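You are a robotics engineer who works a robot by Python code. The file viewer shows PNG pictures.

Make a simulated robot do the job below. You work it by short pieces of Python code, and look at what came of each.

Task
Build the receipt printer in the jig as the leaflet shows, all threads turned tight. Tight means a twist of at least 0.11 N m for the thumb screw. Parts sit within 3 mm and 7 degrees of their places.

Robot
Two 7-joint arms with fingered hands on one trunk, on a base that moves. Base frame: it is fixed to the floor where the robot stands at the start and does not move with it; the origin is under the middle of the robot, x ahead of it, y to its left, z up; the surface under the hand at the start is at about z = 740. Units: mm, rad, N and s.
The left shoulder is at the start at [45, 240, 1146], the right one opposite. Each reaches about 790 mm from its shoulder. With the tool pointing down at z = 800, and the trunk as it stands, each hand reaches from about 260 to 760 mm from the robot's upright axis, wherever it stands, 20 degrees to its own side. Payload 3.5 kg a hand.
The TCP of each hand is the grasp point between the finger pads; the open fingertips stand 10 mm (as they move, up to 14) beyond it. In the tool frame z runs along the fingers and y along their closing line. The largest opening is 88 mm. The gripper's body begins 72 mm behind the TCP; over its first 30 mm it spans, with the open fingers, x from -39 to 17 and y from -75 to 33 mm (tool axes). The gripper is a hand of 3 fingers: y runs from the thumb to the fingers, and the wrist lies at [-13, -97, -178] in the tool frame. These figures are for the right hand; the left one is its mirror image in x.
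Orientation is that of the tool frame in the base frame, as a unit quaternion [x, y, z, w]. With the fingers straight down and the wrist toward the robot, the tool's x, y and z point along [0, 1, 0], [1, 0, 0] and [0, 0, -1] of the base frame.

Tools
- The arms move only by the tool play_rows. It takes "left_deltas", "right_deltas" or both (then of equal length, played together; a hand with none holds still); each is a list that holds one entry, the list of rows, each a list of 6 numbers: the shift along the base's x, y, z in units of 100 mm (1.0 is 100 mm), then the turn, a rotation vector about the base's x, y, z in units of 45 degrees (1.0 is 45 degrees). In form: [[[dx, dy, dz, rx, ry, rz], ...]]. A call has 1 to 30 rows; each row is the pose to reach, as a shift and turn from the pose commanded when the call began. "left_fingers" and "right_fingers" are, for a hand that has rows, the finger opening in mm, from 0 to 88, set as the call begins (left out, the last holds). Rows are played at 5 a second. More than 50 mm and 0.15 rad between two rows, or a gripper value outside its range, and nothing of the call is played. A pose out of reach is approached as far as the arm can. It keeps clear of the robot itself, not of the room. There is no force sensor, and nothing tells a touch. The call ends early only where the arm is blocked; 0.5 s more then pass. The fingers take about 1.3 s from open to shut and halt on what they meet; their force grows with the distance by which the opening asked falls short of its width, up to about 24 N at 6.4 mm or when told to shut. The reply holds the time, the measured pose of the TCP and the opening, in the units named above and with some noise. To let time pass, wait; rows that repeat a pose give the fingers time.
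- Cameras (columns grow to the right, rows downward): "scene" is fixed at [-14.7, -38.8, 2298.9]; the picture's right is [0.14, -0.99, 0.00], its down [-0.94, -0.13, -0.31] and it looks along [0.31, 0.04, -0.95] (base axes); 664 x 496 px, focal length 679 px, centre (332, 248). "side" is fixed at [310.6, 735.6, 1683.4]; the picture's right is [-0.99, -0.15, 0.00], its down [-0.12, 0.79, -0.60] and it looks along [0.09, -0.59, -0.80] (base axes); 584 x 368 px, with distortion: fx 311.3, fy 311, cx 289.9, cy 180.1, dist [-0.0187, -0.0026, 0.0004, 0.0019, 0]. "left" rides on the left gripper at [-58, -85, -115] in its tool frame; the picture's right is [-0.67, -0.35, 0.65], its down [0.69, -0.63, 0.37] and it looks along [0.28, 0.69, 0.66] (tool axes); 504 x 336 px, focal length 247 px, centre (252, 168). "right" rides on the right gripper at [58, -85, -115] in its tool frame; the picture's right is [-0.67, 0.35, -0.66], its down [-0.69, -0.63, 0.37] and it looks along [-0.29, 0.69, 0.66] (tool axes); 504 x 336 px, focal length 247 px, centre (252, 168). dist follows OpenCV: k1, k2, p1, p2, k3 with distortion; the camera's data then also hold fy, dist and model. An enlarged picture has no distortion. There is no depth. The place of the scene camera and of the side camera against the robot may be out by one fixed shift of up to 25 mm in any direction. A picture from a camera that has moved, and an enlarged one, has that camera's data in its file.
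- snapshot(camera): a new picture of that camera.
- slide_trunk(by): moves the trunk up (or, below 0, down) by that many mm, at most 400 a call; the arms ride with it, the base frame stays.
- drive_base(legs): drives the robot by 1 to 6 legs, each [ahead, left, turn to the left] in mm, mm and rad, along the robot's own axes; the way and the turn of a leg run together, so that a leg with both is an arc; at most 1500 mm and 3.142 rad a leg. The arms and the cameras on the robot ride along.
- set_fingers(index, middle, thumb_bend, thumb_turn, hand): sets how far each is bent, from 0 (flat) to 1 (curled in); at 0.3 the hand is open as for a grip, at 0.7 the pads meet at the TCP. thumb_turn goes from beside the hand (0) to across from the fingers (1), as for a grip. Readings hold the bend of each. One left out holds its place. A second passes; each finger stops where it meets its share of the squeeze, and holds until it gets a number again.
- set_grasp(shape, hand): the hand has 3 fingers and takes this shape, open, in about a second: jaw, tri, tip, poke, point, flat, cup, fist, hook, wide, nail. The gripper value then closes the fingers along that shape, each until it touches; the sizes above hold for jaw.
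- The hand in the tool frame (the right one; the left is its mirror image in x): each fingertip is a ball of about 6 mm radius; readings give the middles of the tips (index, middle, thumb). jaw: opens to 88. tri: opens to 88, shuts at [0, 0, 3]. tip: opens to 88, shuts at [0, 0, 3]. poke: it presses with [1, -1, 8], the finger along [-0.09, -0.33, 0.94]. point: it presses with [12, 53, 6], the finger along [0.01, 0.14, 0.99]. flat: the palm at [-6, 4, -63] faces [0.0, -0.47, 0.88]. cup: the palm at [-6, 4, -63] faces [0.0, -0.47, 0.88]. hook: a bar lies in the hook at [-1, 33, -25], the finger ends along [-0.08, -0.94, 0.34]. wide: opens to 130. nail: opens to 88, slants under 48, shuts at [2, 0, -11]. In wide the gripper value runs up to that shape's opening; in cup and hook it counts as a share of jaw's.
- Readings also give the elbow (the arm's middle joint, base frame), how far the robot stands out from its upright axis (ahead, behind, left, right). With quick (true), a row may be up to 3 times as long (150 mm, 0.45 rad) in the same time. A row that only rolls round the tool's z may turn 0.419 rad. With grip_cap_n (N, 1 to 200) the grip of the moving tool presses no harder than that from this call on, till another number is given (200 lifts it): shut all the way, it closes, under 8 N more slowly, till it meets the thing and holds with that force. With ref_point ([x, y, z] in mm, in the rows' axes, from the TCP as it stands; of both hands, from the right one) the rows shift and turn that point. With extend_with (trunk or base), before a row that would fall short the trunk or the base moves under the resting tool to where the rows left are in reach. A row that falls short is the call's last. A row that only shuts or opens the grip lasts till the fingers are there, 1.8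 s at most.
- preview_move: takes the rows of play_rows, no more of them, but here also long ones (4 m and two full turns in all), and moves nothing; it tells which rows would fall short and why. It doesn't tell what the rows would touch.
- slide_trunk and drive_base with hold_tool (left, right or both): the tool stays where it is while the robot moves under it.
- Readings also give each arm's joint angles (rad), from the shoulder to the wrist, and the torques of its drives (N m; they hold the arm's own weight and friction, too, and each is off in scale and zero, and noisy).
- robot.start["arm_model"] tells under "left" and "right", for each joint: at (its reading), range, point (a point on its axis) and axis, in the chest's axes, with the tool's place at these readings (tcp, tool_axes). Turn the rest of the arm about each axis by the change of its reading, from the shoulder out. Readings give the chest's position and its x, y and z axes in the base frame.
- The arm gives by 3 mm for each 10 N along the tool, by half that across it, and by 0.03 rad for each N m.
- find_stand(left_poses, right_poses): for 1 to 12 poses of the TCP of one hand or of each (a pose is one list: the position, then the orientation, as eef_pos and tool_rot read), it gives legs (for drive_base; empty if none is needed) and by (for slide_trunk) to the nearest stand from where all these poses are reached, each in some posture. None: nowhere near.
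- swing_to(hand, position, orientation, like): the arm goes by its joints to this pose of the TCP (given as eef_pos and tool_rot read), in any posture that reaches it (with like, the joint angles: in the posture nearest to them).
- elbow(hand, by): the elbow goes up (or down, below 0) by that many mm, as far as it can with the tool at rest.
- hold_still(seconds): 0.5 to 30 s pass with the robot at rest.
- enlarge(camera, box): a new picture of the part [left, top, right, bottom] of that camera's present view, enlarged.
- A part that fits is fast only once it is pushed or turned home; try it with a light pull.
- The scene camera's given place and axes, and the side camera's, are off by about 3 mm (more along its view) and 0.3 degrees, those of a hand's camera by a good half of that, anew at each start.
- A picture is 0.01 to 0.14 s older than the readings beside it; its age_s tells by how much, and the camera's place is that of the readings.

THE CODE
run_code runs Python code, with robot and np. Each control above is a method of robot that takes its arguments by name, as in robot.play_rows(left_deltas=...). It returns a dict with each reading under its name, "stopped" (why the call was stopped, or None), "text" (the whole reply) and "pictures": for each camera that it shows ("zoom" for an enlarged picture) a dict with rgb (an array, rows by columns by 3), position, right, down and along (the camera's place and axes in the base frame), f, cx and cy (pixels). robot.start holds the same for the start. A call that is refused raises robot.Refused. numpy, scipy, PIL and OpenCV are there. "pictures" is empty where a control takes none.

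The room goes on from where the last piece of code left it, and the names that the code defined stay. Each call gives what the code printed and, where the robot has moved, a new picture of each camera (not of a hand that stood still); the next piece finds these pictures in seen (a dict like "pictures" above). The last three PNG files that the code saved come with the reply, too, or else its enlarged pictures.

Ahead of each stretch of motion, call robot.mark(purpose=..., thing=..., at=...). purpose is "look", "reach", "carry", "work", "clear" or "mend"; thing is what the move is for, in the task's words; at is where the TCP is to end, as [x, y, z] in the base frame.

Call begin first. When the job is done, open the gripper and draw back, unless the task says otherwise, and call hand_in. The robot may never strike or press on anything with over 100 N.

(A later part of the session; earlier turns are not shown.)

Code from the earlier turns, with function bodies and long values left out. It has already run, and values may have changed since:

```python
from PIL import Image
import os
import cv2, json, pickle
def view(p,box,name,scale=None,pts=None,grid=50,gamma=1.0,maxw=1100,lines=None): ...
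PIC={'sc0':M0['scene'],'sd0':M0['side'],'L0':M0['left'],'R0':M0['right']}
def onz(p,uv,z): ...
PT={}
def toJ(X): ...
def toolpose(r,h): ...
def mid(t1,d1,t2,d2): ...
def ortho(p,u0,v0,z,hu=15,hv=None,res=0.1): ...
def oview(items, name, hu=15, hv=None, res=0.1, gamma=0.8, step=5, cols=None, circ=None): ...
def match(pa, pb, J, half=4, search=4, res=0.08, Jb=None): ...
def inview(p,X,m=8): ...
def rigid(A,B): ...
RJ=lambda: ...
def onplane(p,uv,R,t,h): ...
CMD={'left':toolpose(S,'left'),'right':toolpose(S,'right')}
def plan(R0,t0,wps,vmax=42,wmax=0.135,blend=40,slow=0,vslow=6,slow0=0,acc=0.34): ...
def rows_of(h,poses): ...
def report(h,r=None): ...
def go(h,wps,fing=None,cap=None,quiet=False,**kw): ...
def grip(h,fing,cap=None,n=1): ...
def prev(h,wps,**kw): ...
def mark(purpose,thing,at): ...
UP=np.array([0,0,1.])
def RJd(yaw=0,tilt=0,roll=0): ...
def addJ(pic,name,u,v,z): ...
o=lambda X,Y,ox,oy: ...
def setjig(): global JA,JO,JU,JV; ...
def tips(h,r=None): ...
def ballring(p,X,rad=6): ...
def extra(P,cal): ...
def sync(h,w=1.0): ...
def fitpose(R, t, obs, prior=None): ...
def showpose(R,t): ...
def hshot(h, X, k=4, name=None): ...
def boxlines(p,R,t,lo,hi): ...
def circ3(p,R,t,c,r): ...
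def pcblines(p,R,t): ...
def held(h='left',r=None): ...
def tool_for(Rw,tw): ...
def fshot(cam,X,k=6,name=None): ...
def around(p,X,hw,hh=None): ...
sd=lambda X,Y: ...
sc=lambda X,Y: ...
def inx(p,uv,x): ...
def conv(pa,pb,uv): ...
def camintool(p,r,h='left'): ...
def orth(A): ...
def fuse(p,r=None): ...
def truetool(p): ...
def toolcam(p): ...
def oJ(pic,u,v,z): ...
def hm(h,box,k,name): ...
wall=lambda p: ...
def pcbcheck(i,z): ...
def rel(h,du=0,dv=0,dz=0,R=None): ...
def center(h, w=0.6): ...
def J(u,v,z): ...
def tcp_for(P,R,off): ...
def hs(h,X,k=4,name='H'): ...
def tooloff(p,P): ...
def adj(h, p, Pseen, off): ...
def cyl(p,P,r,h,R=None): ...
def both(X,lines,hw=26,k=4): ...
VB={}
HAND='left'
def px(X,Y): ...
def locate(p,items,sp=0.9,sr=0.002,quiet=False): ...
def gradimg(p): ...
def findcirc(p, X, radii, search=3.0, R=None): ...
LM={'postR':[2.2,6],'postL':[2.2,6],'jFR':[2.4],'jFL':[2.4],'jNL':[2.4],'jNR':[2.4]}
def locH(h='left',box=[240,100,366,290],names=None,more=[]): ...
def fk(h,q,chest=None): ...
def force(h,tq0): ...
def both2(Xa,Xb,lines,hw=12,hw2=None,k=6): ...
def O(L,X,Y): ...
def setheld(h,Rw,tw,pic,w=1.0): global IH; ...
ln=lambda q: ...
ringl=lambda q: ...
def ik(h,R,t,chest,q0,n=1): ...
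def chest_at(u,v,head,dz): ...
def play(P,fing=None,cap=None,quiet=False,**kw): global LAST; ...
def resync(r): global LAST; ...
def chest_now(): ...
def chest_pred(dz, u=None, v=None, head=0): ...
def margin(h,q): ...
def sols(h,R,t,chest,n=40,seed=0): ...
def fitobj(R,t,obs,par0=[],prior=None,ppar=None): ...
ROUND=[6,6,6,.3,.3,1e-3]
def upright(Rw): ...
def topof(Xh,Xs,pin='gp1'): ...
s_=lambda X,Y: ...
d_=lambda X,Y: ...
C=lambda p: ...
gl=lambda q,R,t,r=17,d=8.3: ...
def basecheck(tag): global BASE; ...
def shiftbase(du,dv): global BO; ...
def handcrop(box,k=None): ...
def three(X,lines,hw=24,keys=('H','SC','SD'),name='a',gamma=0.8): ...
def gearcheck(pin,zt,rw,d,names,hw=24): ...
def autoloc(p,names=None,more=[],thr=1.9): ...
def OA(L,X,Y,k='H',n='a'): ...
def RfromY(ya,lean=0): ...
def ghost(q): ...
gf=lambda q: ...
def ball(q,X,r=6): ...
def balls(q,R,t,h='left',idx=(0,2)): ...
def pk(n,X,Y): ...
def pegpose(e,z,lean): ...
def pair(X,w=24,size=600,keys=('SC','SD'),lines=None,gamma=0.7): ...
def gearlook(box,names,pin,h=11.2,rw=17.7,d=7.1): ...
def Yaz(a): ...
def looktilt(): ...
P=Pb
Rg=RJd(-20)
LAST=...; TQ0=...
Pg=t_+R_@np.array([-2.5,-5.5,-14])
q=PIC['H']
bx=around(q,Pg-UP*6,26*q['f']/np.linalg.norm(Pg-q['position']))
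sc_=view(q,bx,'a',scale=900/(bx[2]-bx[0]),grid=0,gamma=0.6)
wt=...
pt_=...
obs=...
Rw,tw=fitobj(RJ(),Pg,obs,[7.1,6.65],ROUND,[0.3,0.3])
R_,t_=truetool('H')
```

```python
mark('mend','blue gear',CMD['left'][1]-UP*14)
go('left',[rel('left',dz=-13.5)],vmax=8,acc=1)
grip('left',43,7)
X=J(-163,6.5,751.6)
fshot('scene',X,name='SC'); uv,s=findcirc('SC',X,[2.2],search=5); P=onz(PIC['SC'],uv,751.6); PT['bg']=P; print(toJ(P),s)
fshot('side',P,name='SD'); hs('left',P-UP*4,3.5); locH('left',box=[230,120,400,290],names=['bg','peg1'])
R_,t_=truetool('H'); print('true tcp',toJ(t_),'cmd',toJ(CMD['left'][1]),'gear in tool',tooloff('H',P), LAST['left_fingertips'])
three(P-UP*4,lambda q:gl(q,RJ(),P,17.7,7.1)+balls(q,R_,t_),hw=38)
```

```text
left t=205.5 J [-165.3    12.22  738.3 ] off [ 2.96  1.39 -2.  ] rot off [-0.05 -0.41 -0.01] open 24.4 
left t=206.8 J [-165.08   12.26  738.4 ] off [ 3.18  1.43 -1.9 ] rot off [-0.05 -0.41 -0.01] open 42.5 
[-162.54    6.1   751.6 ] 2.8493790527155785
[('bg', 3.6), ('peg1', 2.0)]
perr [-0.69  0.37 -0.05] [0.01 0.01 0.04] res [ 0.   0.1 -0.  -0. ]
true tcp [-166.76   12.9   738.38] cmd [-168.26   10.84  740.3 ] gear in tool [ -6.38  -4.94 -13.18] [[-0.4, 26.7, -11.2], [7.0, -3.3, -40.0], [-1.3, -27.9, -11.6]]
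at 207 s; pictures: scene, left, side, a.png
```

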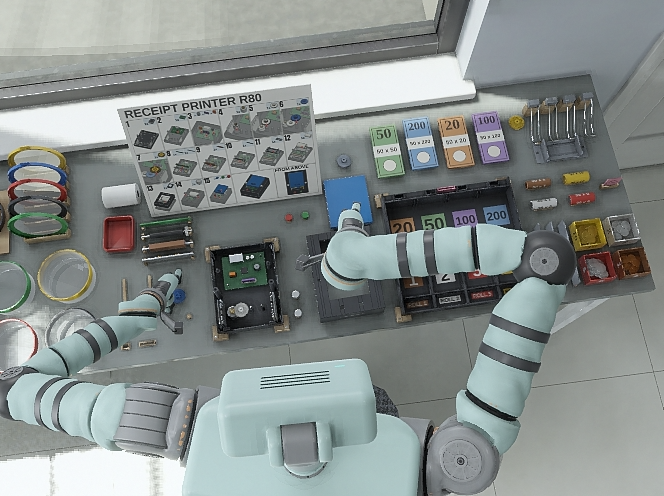

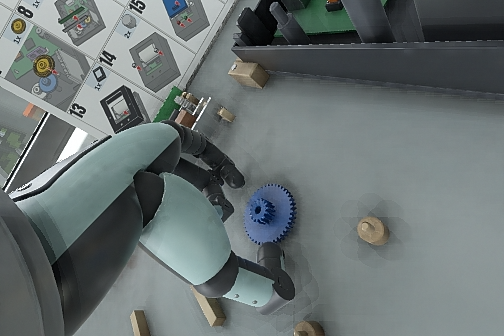

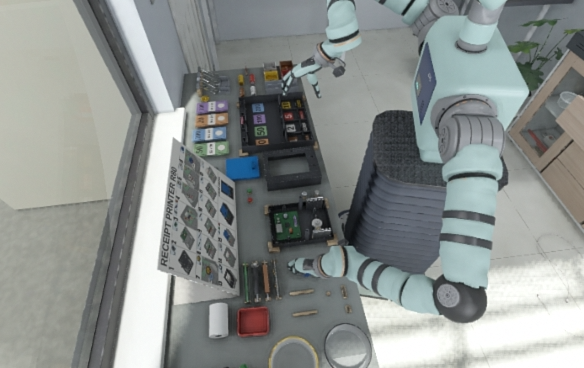

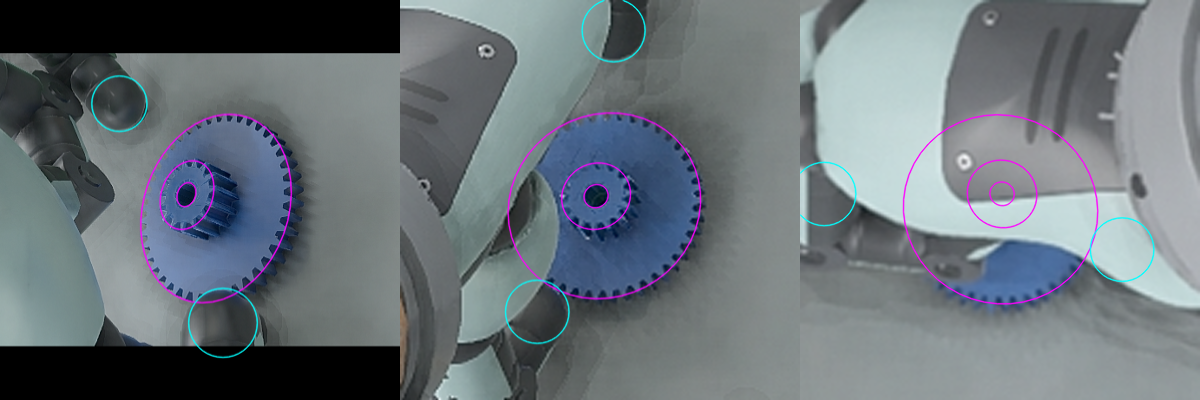

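```python
go('left',[(CMD['left'][1]+R_@np.array([-5.8,-3.9,0])+UP*0.5,Rg)],vmax=5)
TQ0=np.array(LAST['left_joint torques'])
def lookgear():
    fshot('scene',P,name='SC'); fshot('side',P,name='SD'); hs('left',P-UP*4,3.5); locH('left',box=[230,120,400,290],names=['bg','peg1'])
    R_,t_=truetool('H'); print('true tcp',toJ(t_),'cmd',toJ(CMD['left'][1]),'gear in tool',tooloff('H',P), LAST['left_fingertips'])
    three(P-UP*4,lambda q:gl(q,RJ(),P,17.7,7.1)+balls(q,R_,t_),hw=38); return R_,t_
R_,t_=lookgear()
```

```text
left t=207.9 J [-161.22    6.31  740.1 ] off [ 2.92  1.12 -0.74] rot off [-0.05 -0.41 -0.01] open 42.5 
[('bg', 3.3), ('peg1', 2.1)]
perr [-0.44  0.85 -0.88] [-0.01  0.02  0.03] res [ 0.1  0.1 -0.1 -0.1]
true tcp [-162.95    6.44  739.35] cmd [-164.14    5.19  740.84] gear in tool [ -0.59  -0.17 -12.25] [[-0.4, 26.7, -11.2], [7.0, -3.3, -40.0], [-0.1, -27.2, -11.7]]
at 208 s; pictures: scene, left, side, a.png
```

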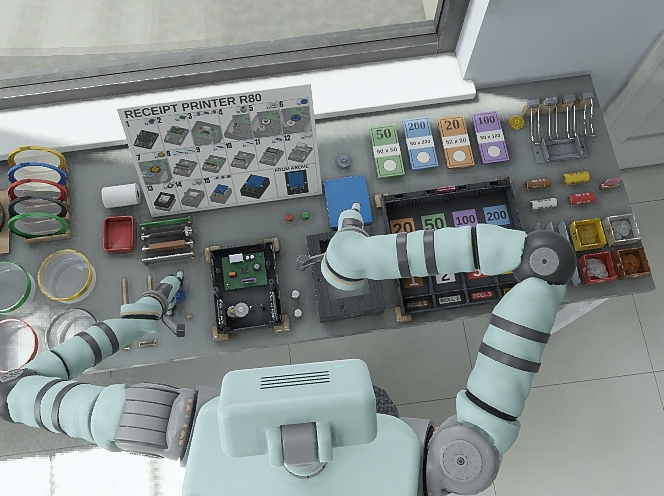

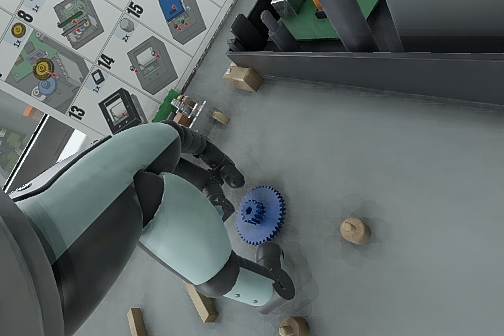

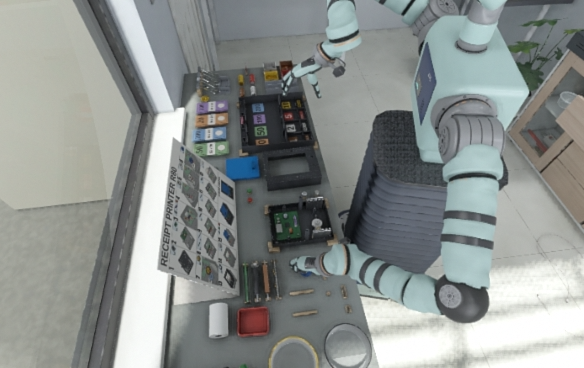

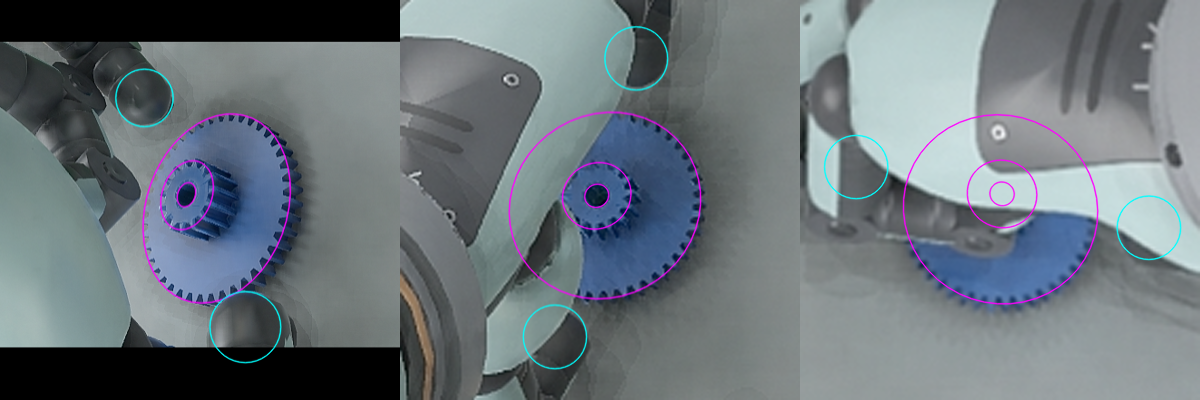

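```python
go('left',[rel('left',dz=-4.2)],vmax=3,acc=1); print('force',force('left',TQ0))
grip('left',0,7,n=5); print(LAST['left_fingertips'],force('left',TQ0))
if LAST['left_opening']>29: grip('left',0,7,n=3); print(LAST['left_fingertips'])
mark('carry','blue gear',PT['gp2']+UP*2)
go('left',[rel('left',dz=17)],vmax=8,acc=1); print(LAST['left_fingertips'])
R_,t_=toolpose(LAST,'left'); Pg=t_+R_@np.array([-2,-4,-14])
hs('left',Pg-UP*6,4); fshot('side',Pg,name='SD'); fshot('scene',Pg,name='SC')
q=PIC['H']; bx=around(q,Pg-UP*6,26*q['f']/np.linalg.norm(Pg-q['position'])); sc_=view(q,bx,'a',scale=900/(bx[2]-bx[0]),grid=0,gamma=0.6); VB['a']=(bx[0],bx[1],sc_)
pair(Pg-UP*5)
```

```text
left t=208.6 J [-162.91    5.56  736.4 ] off [ 1.24  0.37 -0.24] rot off [-0.05 -0.41 -0.01] open 42.5 
force [0.14 0.09 0.67]
left t=210.6 J [-162.55    5.35  736.7 ] off [1.59 0.16 0.06] rot off [-0.05 -0.41 -0.01] open 25.2 
[[-1.3, 18.1, -11.3], [6.5, -2.7, -46.2], [-0.1, -20.3, -11.1]] [-1.31 -1.88  5.61]
left t=211.7 J [-163.68    5.06  750.7 ] off [ 0.46 -0.13 -2.94] rot off [-0.05 -0.41 -0.01] open 24.4 
[[-1.7, 17.8, -9.6], [6.2, -1.5, -48.7], [-1.5, -20.0, -11.5]]
at 212 s; pictures: scene, left, side, a.png, bc.png
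```

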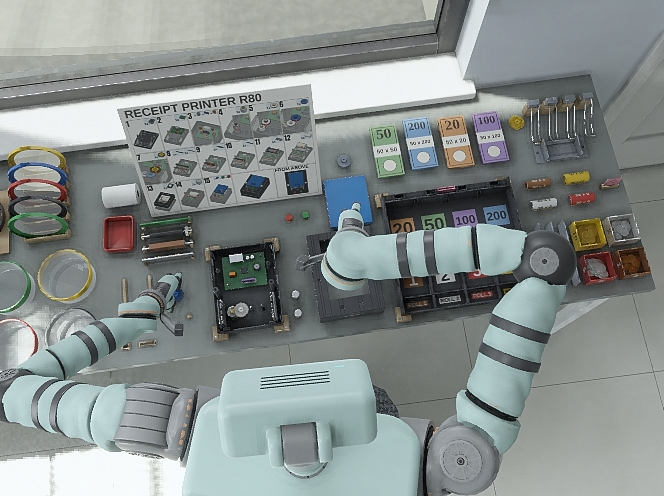

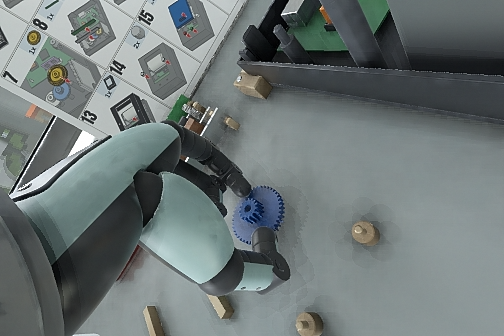

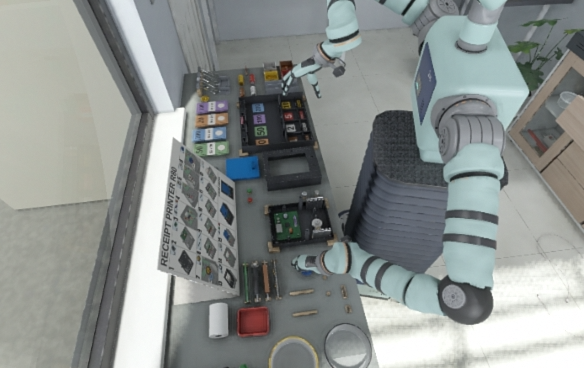

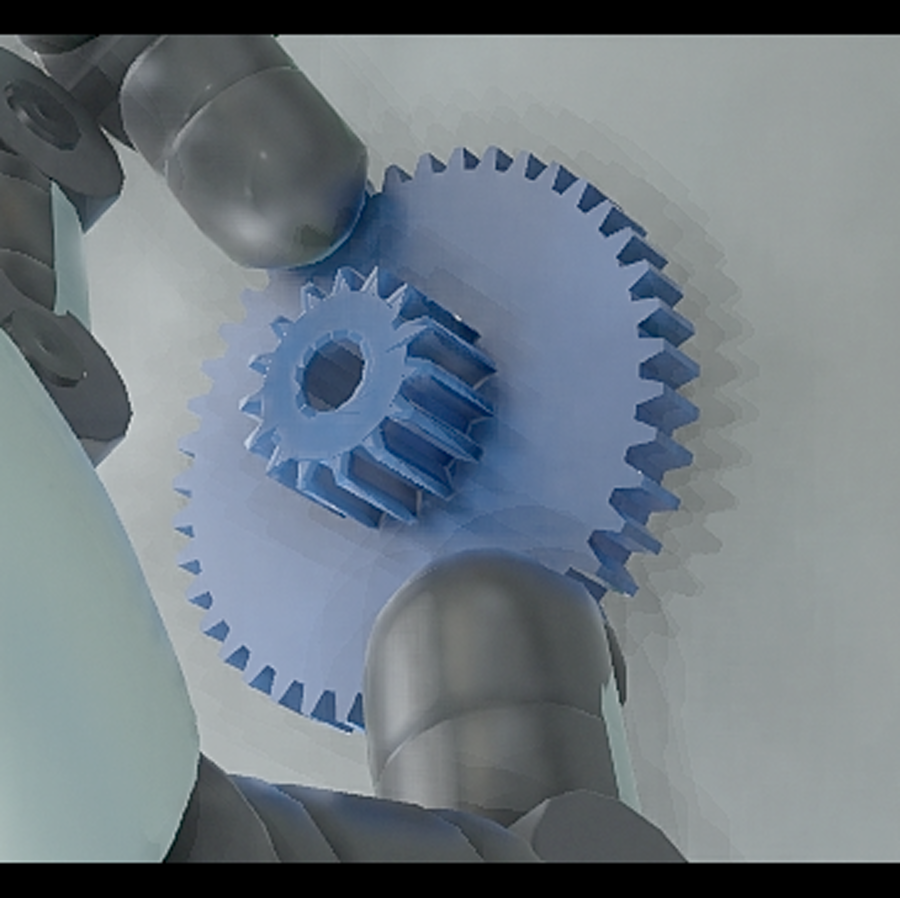

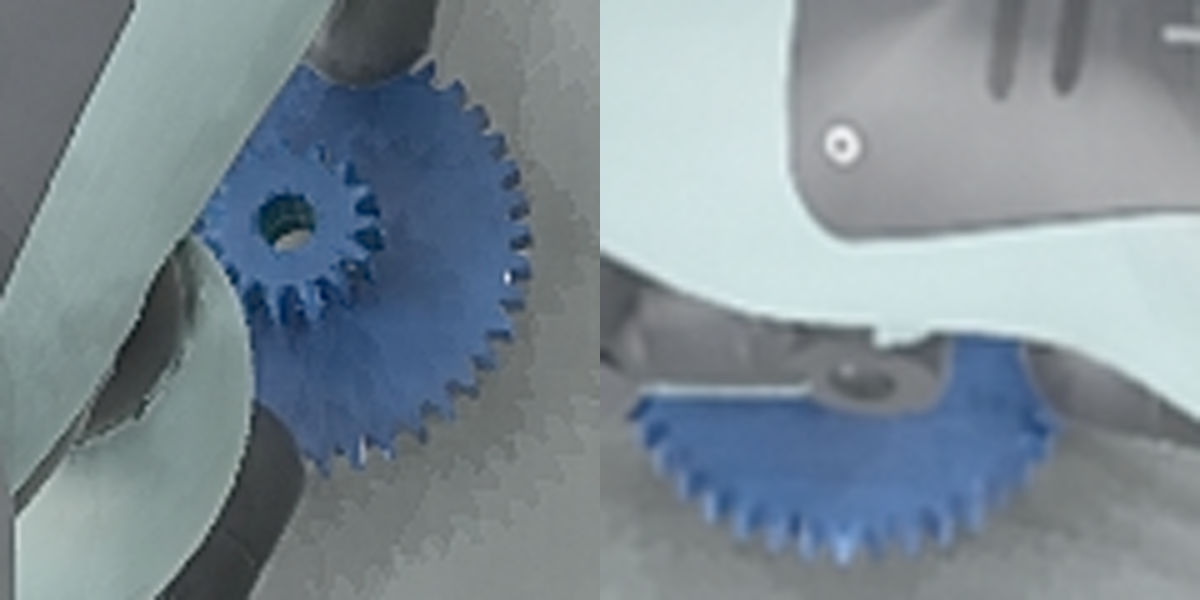

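```python
locH('left',box=[230,60,410,270],names=['peg1','jFL'])
wt=[(388,166),(421,154),(456,149),(491,147),(525,153),(556,164),(586,183),(611,206),(632,233),(648,266),(660,303),(665,344),(663,390),(245,291),(221,325),(203,363),(189,403),(178,445),(174,487),(174,529),(179,566),(189,601),(204,633),(225,662),(250,686)]
pt_=[(342,269),(377,267),(406,284),(421,318),(307,286),(275,321),(252,360),(242,404),(246,446),(268,475),(300,488),(338,478)]
obs=[OA(lambda p:('c',17.7,-p[0]),*x) for x in wt]+[OA(lambda p:('c',p[1],0),*x) for x in pt_]+[OA((0,0,0),333,372)]+[OA((0,0,0),287,222,'SC','b')]*2+[OA(('c',17.7,-11.2),*x,'SD','c') for x in [(245,565),(208,558),(172,548),(280,562),(315,555),(378,530)]]
Rw,tw=fitobj(RJ(),Pg,obs,[7.1,6.65],ROUND,[0.3,0.3])
R_,t_=truetool('H'); print(tooloff('H',tw),'wheel mid',tooloff('H',tw-Rw[:,2]*9.1),'axis in tool',R_.T@Rw[:,2], 'true tcp',toJ(t_), 'cmd',toJ(CMD['left'][1]))
three(tw-UP*4,lambda q:gl(q,Rw,tw,17.7,7.1),hw=24)
```

```text
[('peg1', 2.0), ('jFL', 2.0)]
perr [ 0.14 -0.04  0.57] [-0.   -0.02 -0.18] res [-0.1  0.1  0.1 -0.1]
res/sigma [ 0.8  1.   0.2  0.7  0.4  0.5  0.3  0.4  0.9  0.8  1.3  1.   0.3 -1.   0.2 -0.  -0.3  0.2 -0.3 -0.   0.2  0.5  0.7  0.7  0.9  0.7  1.4  0.6 -1.7  0.3 -1.2 -0.5 -0.1
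  1.1  0.6  0.3 -2.   0.   1.8  1.2 -1.3  1.2 -1.3  2.1  0.8  0.3  1.9  2.   2.8] par [7.13 6.67]
J [-162.62    5.63  765.75] rot [ 0.55  7.04 -0.  ]
[ -1.31   0.21 -13.88] wheel mid [-0.18 -0.11 -4.85] axis in tool [-0.12  0.04 -0.99] true tcp [-163.83    5.88  751.86] cmd [-164.14    5.19  753.64]
at 212 s; pictures: a.png
```

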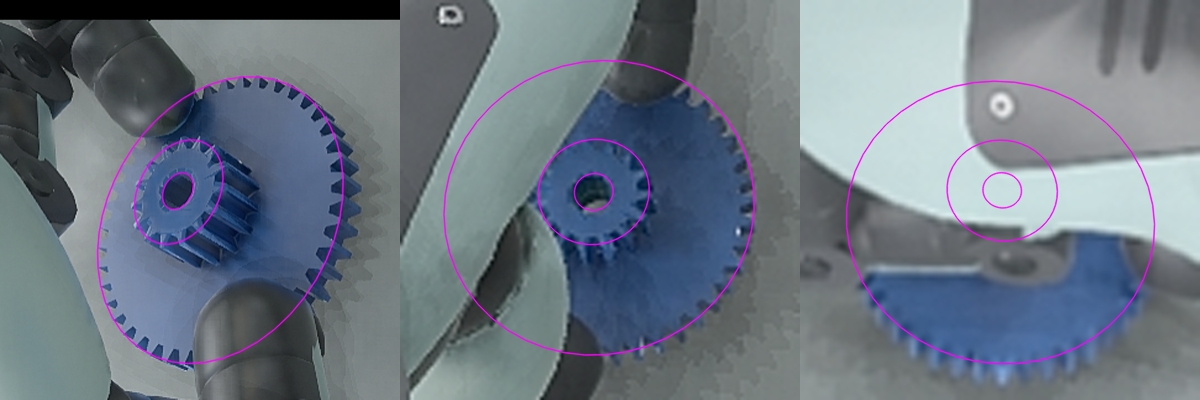

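```python
Cb=tw-Rw[:,2]*9.1
d=J(-225.8,4,0)-Cb; d[2]=0
Rc,tc=CMD['left']; b=tc+d-JU*0.6
mark('mend','blue gear',b-UP*7)
TQ0=np.array(LAST['left_joint torques'])
go('left',[(b+UP*1.5,Rc),(b-UP*7.0,Rc)],vmax=22,blend=4,slow=6,vslow=4,acc=0.6)
print(LAST['left_fingertips'],force('left',TQ0))
X=J(-225.8,4,759.6)
hs('left',X-UP*6,4); fshot('side',X,name='SD'); fshot('scene',X,name='SC')
uv,s=findcirc('SC',X,[2.2],search=4); print(toJ(onz(PIC['SC'],uv,759.6)),s)
three(X-UP*6,lambda q:gl(q,RJ(),X,17.7,7.1) if q['cam']!='left' else [],hw=26)
```

```text
left t=213.2 J [-226.61    2.96  745.6 ] off [ 0.2  -0.52 -1.04] rot off [-0.1  -0.05 -0.25] open 24.5 
[[-1.7, 17.8, -9.6], [6.2, -1.5, -48.7], [-1.5, -20.0, -11.5]] [-0.02 -0.74  4.68]
[-225.83    3.    759.6 ] 2.3611812973887254
at 213 s; pictures: scene, left, side, a.png
```

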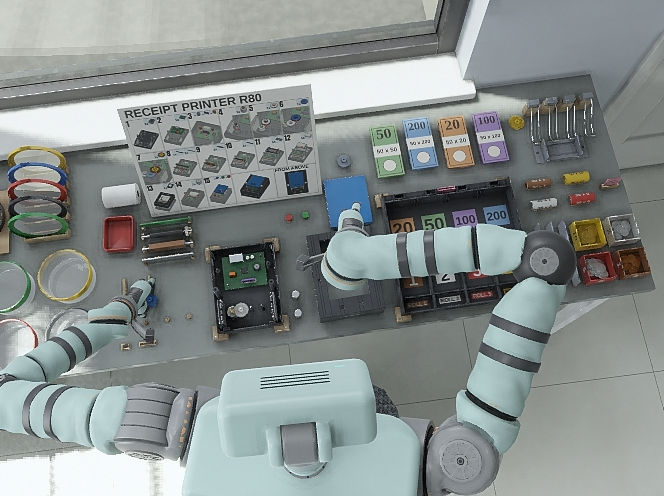

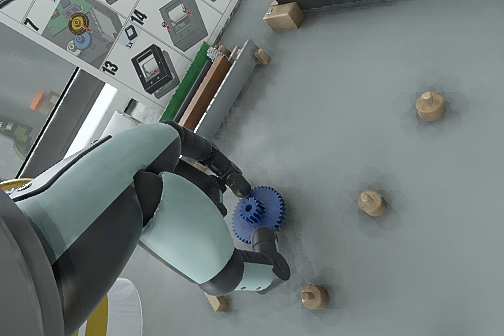

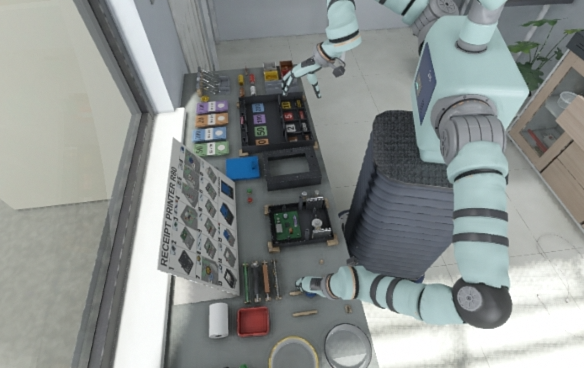

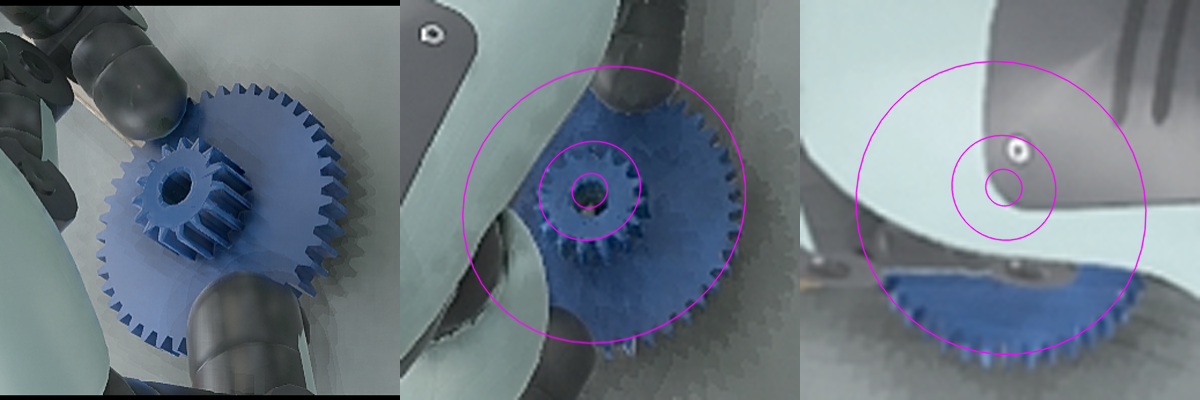

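```python
play({'left':[rel('left',du=1.3,dz=0.9)]*2})
grip('left',43,7)
X=J(-226,3,759.6)
hs('left',X-UP*6,4); fshot('side',X,name='SD'); fshot('scene',X,name='SC')
uv,s=findcirc('SC',X,[2.2],search=4); P=onz(PIC['SC'],uv,759.6); print(toJ(P),s)
three(X-UP*6,lambda q:gl(q,RJ(),P,17.7,7.1),hw=30)
```

```text
left t=213.7 J [-225.42    3.44  746.7 ] off [ 0.09 -0.03 -0.84] rot off [-0.1  -0.05 -0.09] open 24.5 
left t=215.2 J [-225.32    3.41  746.8 ] off [ 0.18 -0.06 -0.74] rot off [-0.1  -0.05 -0.09] open 42.6 
[-225.86    2.14  759.6 ] 2.721434383401615
at 215 s; pictures: scene, left, side, a.png
```

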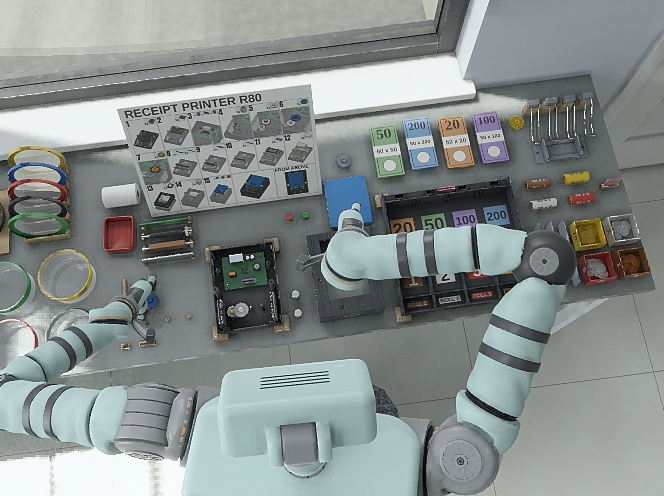

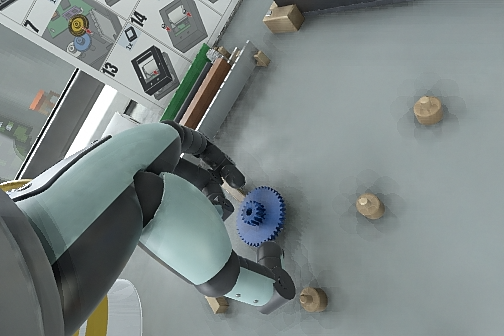

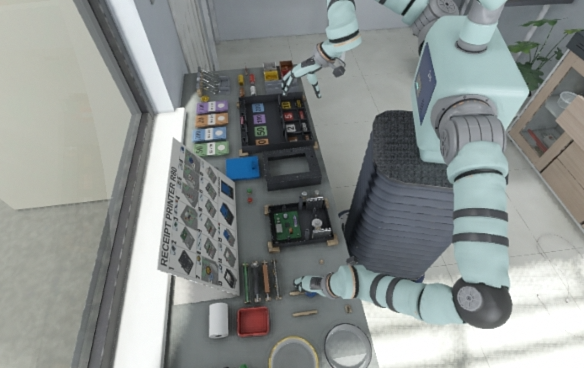

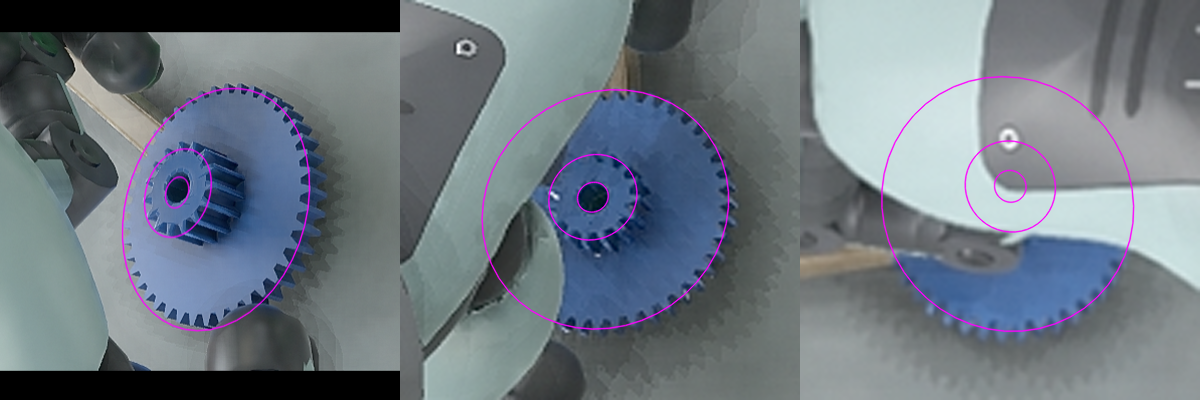

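```python
PT['bg']=P.copy()
Rg=RJd(-36)
Gj=P.copy(); Gj[2]=753.6; Gj=Gj-Rg@np.array([0,-0.5,0])
Gc=Gj-JU*0.3+UP*0.8
go('left',[rel('left',dz=12),(Gc+UP*17,Rg)],blend=4)
LAST=robot.set_grasp(shape='tip',hand='left')
grip('left',43,20)
go('left',[(Gc,Rg)],cap=3,vmax=10)
def lookrim(names=('bg','peg2','peg1'),box=[230,110,400,290],dm=9.15):
    fshot('scene',P,name='SC'); fshot('side',P,name='SD'); hs(HAND,P-UP*6,3.5); locH(HAND,box=box,names=list(names))
    R_,t_=truetool('H'); print('true tcp',toJ(t_),'cmd',toJ(CMD[HAND][1]),'wheel mid in tool',tooloff('H',P-UP*dm), LAST[HAND+'_fingertips'])
    three(P-UP*6,lambda q:gl(q,RJ(),P,17.7,7.1)+balls(q,R_,t_,HAND),hw=38); return R_,t_
R_,t_=lookrim()
```

```text
left t=216.7 J [-225.37    4.99  771.8 ] off [0.5  2.45 0.4 ] rot off [ 0.   -0.36  0.02] open 42.3 
left t=219.0 J [-225.28    4.96  771.8 ] off [0.59 2.42 0.4 ] rot off [ 0.   -0.36  0.18] open 43.3 
left t=220.3 J [-224.03    4.59  754.8 ] off [1.84 2.05 0.4 ] rot off [ 0.   -0.36  0.18] open 42.4 
[('bg', 3.4), ('peg2', 2.1)]
perr [-1.64 -0.65  0.02] [0.02 0.04 0.08] res [-0.   0.1  0.  -0.1]
true tcp [-226.52    4.4   754.16] cmd [-225.87    2.54  754.4 ] wheel mid in tool [-1.83 -1.47  3.72] [[-0.2, 27.1, 3.8], [6.4, -3.5, -39.5], [0.3, -28.4, 3.2]]
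at 220 s; pictures: scene, left, side, a.png
```

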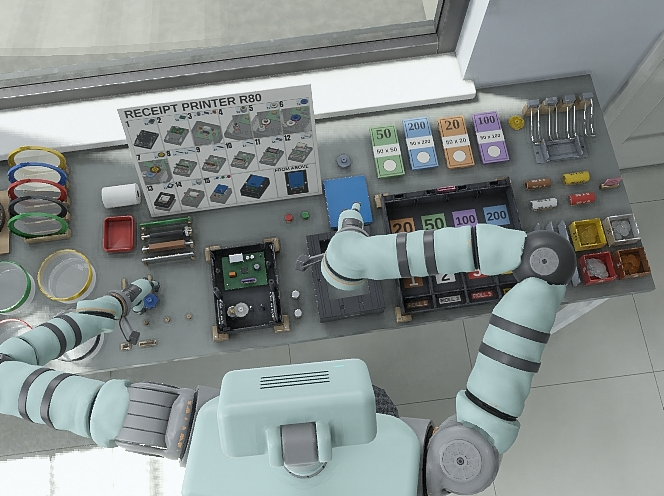

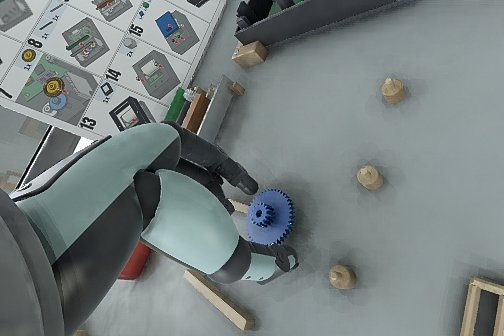

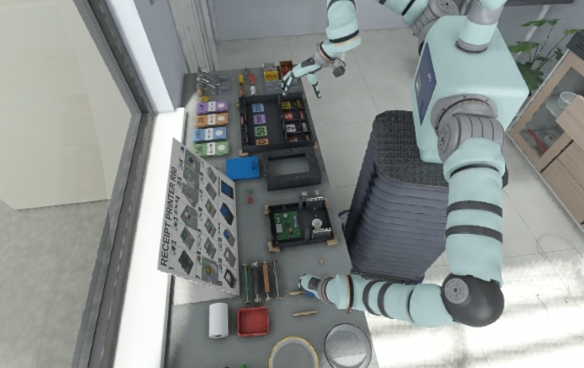

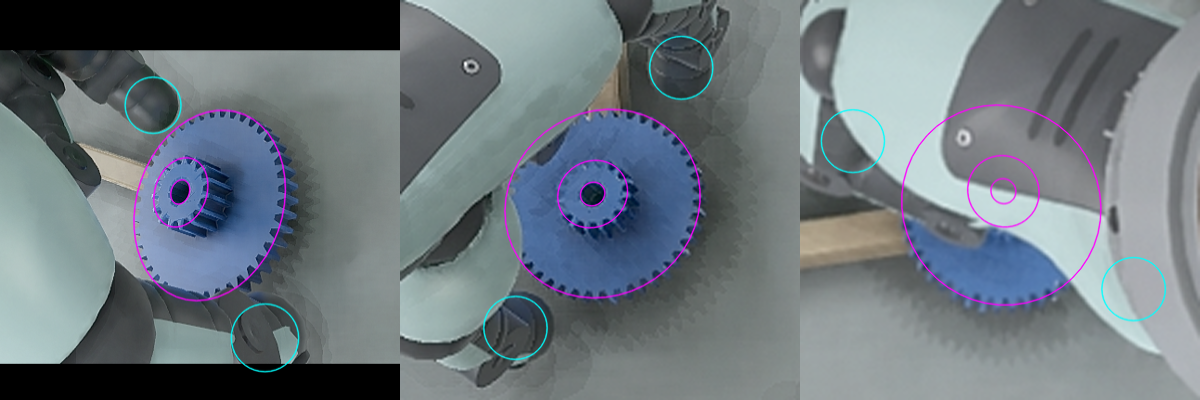

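```python
play({'left':[(CMD['left'][1]+R_@np.array([-1.5,-1.0,0.4]),Rg)]*2})
R_,t_=lookrim()
```

```text
left t=221.1 J [-224.48    3.78  752.7 ] off [ 0.75  2.93 -1.31] rot off [ 0.   -0.36  0.18] open 42.4 
[('bg', 3.4), ('peg2', 2.2)]
perr [-1.56 -0.75  0.02] [0.01 0.04 0.09] res [ 0.   0.1 -0.  -0.1]
true tcp [-226.47    3.06  752.49] cmd [-225.23    0.86  754.01] wheel mid in tool [-1.02 -0.4   2.04] [[-0.2, 27.1, 3.8], [6.4, -3.5, -39.5], [0.3, -28.4, 3.2]]
at 221 s; pictures: scene, side, a.png
```

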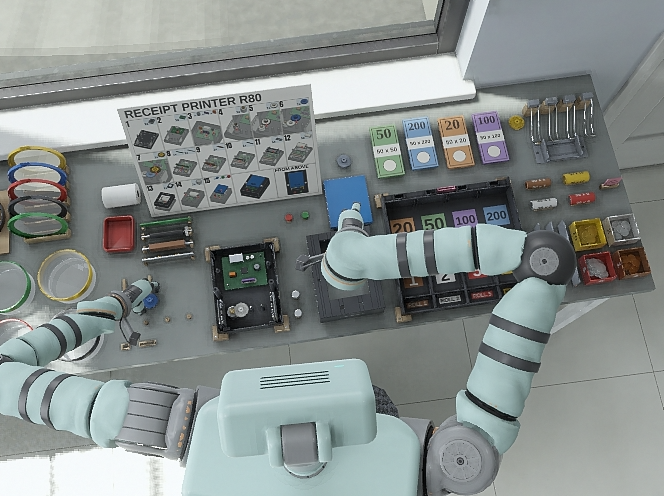

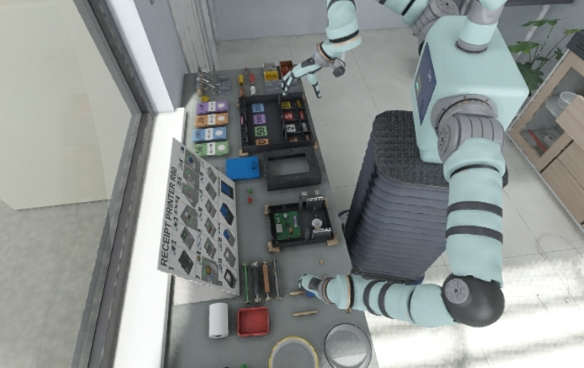

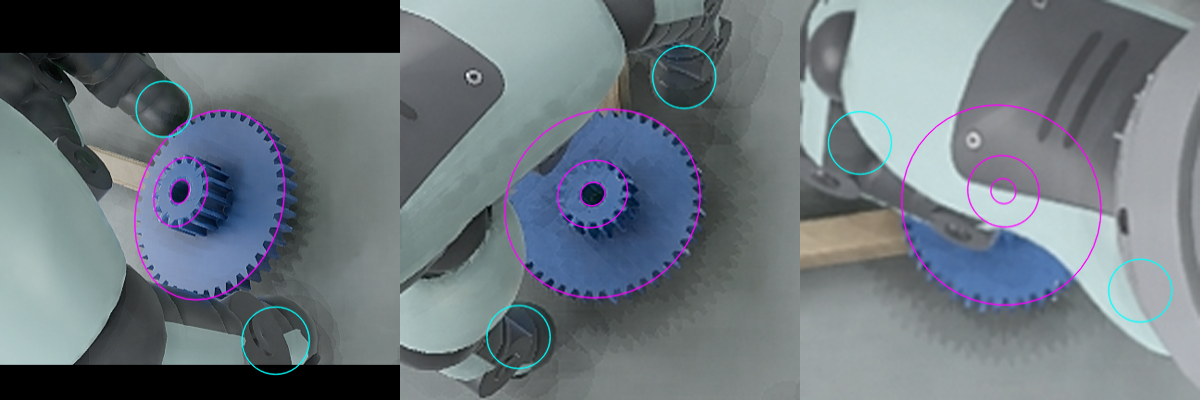

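```python
PT['peg3']=J(-240.15,-47.4,754.3); LM['peg3']=[1.8]
hm('left',[235,40,420,300],4,'HW')
p=PIC['HW']; it=[]
for n in('peg1','peg2','peg3'):
    X=PT[n]-UP*6; uv,s=findcirc(p,X,[5.0],search=3); it.append((X,uv)); print(n,round(s,1))
for n in('bg','jFL'):
    uv,s=findcirc(p,PT[n],LM[n],search=3); it.append((PT[n],uv)); print(n,round(s,1))
e=locate(p,it); PIC['H']['perr']=e
R_,t_=truetool('H'); print('true tcp',toJ(t_),'wheel mid in tool',tooloff('H',P-UP*9.15))
ims=[]
for X,uv in it:
    bx=around(p,X,9*p['f']/np.linalg.norm(X-p['position'])); view(p,bx,'t',scale=240/(bx[2]-bx[0]),grid=0,gamma=0.7,lines=[circ3(p,RJ(),X,(0,0,0),5.0 if len(ims)<3 else 2.3)]); ims.append(cv2.resize(np.array(Image.open('t.png')),(240,240)))
os.remove('t.png'); Image.fromarray(np.hstack(ims)).save('b.png')
pair(P-UP*9,w=36,lines=lambda q:balls(q,R_,t_))
```

```text
peg1 2.0
peg2 2.1
peg3 2.3
bg 3.3
jFL 2.4
perr [-1.61 -1.27 -0.17] [ 0.05 -0.13  0.12] res [ 0.3  0.1  0.1  0.1 -0.1 -0.2 -0.   0.1 -0.2  0. ]
true tcp [-226.54    2.9   752.63] wheel mid in tool [-0.99 -0.24  2.18]
at 221 s; pictures: bc.png
```

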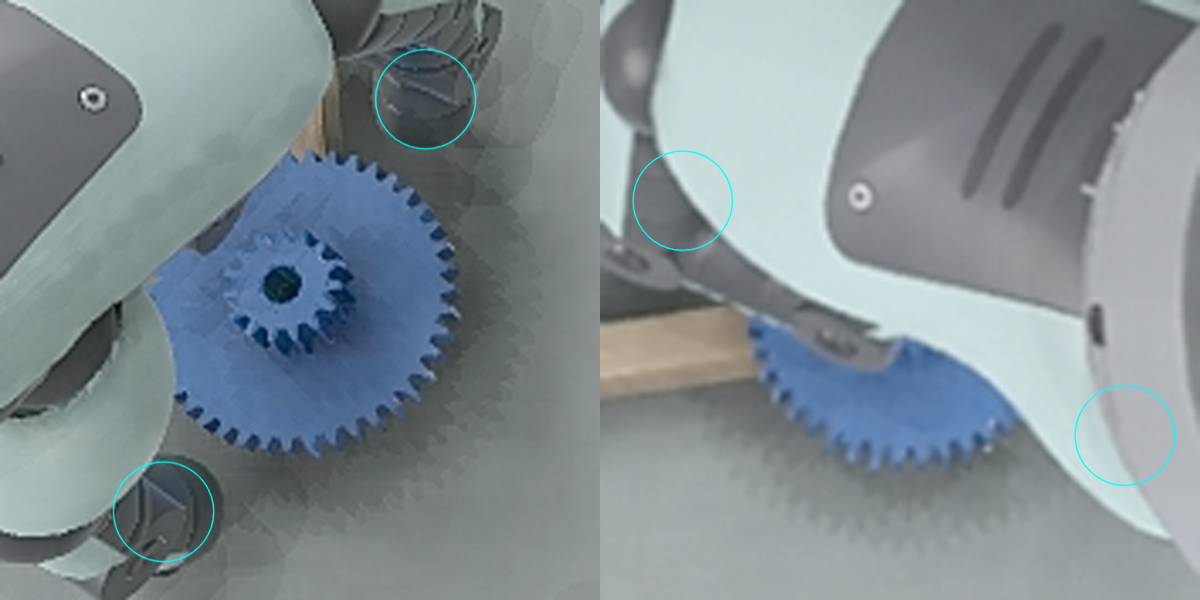

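```python
play({'left':[(CMD['left'][1]+R_@np.array([-0.6,0,-1.4]),Rg)]*2})
LM.update({'peg1s':[5.0],'peg2s':[5.0],'peg3s':[5.0]}); PT.update({n+'s':PT[n]-UP*6 for n in('peg1','peg2','peg3')})
R_,t_=lookrim(('bg','peg1s','peg2s','peg3s','jFL'),[235,40,420,300])
```

```text
left t=221.5 J [-223.31    2.81  754.9 ] off [ 1.45  2.31 -0.51] rot off [ 0.   -0.36  0.18] open 42.4 
[('bg', 3.5), ('peg1s', 2.0), ('peg2s', 2.1), ('peg3s', 2.3)]
perr [-1.27 -0.28 -0.76] [ 0.07  0.03 -0.01] res [-0.1  0.1  0.1  0.  -0.   0.   0.  -0.1]
true tcp [-225.33    2.96  754.56] cmd [-224.76    0.5   755.41] wheel mid in tool [-0.03 -0.99  4.11] [[-0.2, 27.1, 3.8], [6.4, -3.5, -39.5], [0.3, -28.4, 3.2]]
at 222 s; pictures: scene, side, a.png
```

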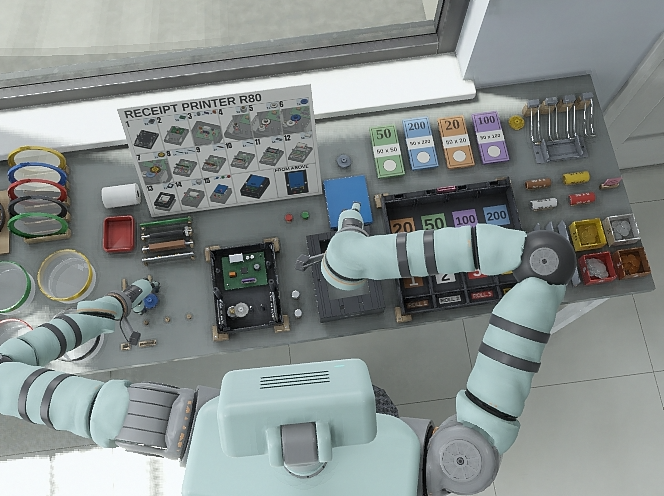

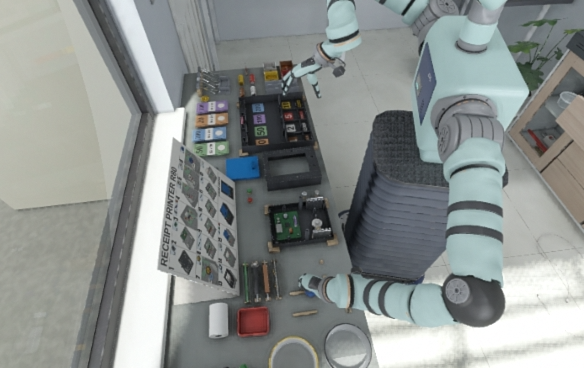

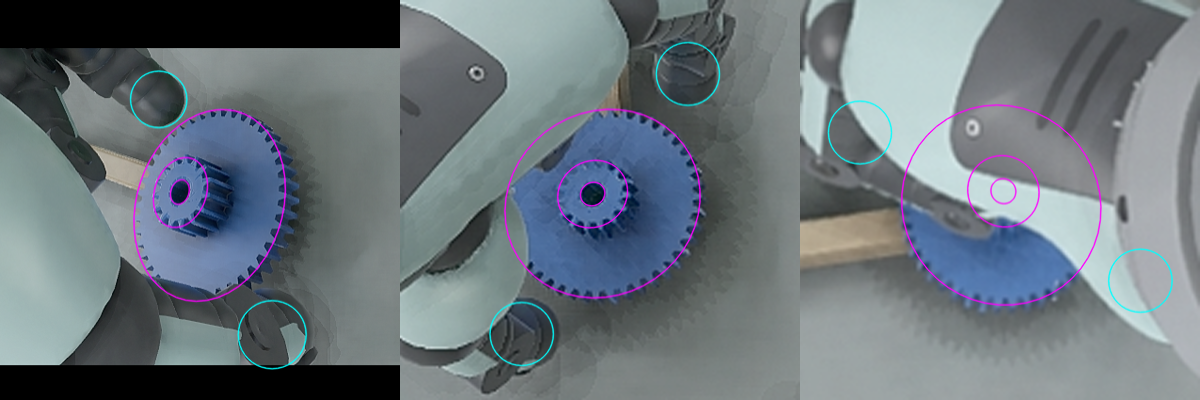

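```python
grip('left',0,3); print(LAST['left_fingertips'])
if LAST['left_opening']>31: grip('left',0,3,n=3); print(LAST['left_fingertips'])
R_,t_=lookrim(('peg1s','peg2s','peg3s','jFL'),[235,40,420,300])
```

```text
left t=222.8 J [-223.5     2.87  754.7 ] off [ 1.25  2.36 -0.71] rot off [ 0.   -0.36  0.18] open 26.3 
[[-0.1, 19.0, 5.2], [7.0, -2.9, -42.2], [0.3, -20.8, 3.4]]
[('peg1s', 2.1), ('peg2s', 2.1), ('peg3s', 2.3)]
perr [-0.88 -0.31 -0.44] [ 0.04  0.03 -0.04] res [ 0.  -0.   0.   0.1 -0.  -0. ]
true tcp [-225.      2.99  754.71] cmd [-224.76    0.5   755.41] wheel mid in tool [ 0.23 -1.21  4.25] [[-0.1, 19.0, 5.2], [7.0, -2.9, -42.2], [0.3, -20.8, 3.4]]
at 223 s; pictures: scene, left, side, a.png
```

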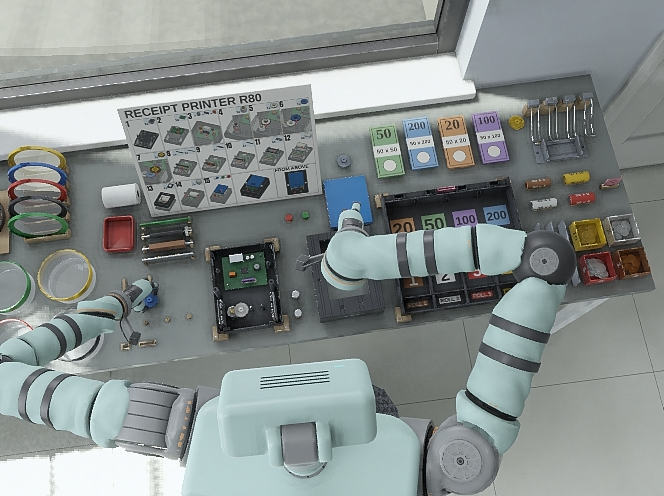

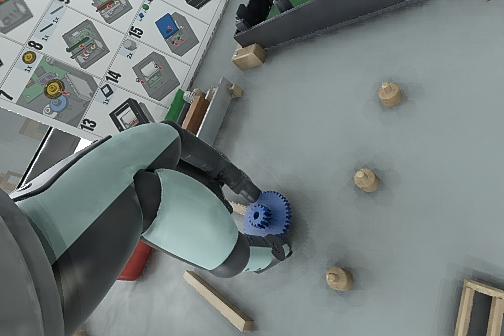

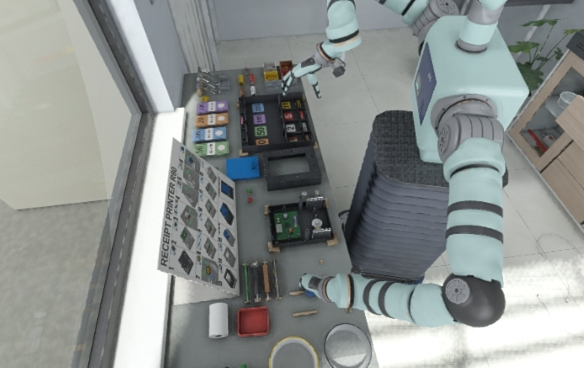

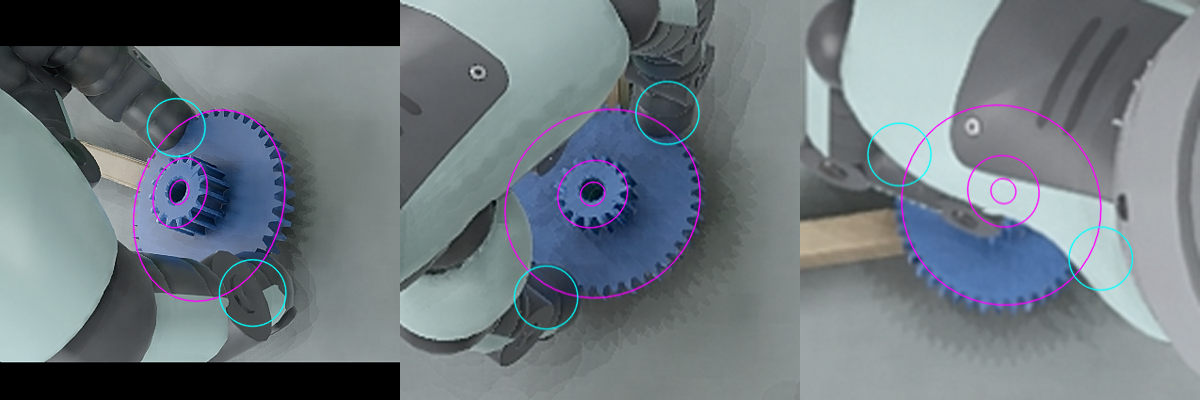

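```python
mark('carry','blue gear',PT['gp2']+UP*2)
go('left',[rel('left',dz=18)],vmax=8,acc=1); print(LAST['left_fingertips'])
R_,t_=toolpose(LAST,'left'); Pg=t_+R_@np.array([0.2,-0.8,-5])
hs('left',Pg-UP*6,4); fshot('side',Pg,name='SD'); fshot('scene',Pg,name='SC')
locH('left',box=[235,40,420,300],names=['peg1s','peg2s','peg3s','jFL'])
q=PIC['H']; bx=around(q,Pg-UP*6,26*q['f']/np.linalg.norm(Pg-q['position'])); sc_=view(q,bx,'a',scale=900/(bx[2]-bx[0]),grid=0,gamma=0.6); VB['a']=(bx[0],bx[1],sc_)
pair(Pg-UP*5)
```

```text
left t=224.0 J [-221.63    2.83  773.4 ] off [ 3.12  2.33 -0.01] rot off [ 0.   -0.36  0.18] open 26.5 
[[0.1, 19.9, 3.7], [7.1, -2.5, -44.6], [0.3, -20.8, 3.4]]
[('peg1s', 2.0), ('peg2s', 2.0), ('peg3s', 2.3), ('jFL', 2.0)]
perr [-0.75 -0.75 -1.02] [ 0.   -0.02 -0.11] res [-0.1  0.   0.1  0.1  0.  -0.   0.  -0.1]
at 224 s; pictures: scene, left, side, a.png, bc.png
```

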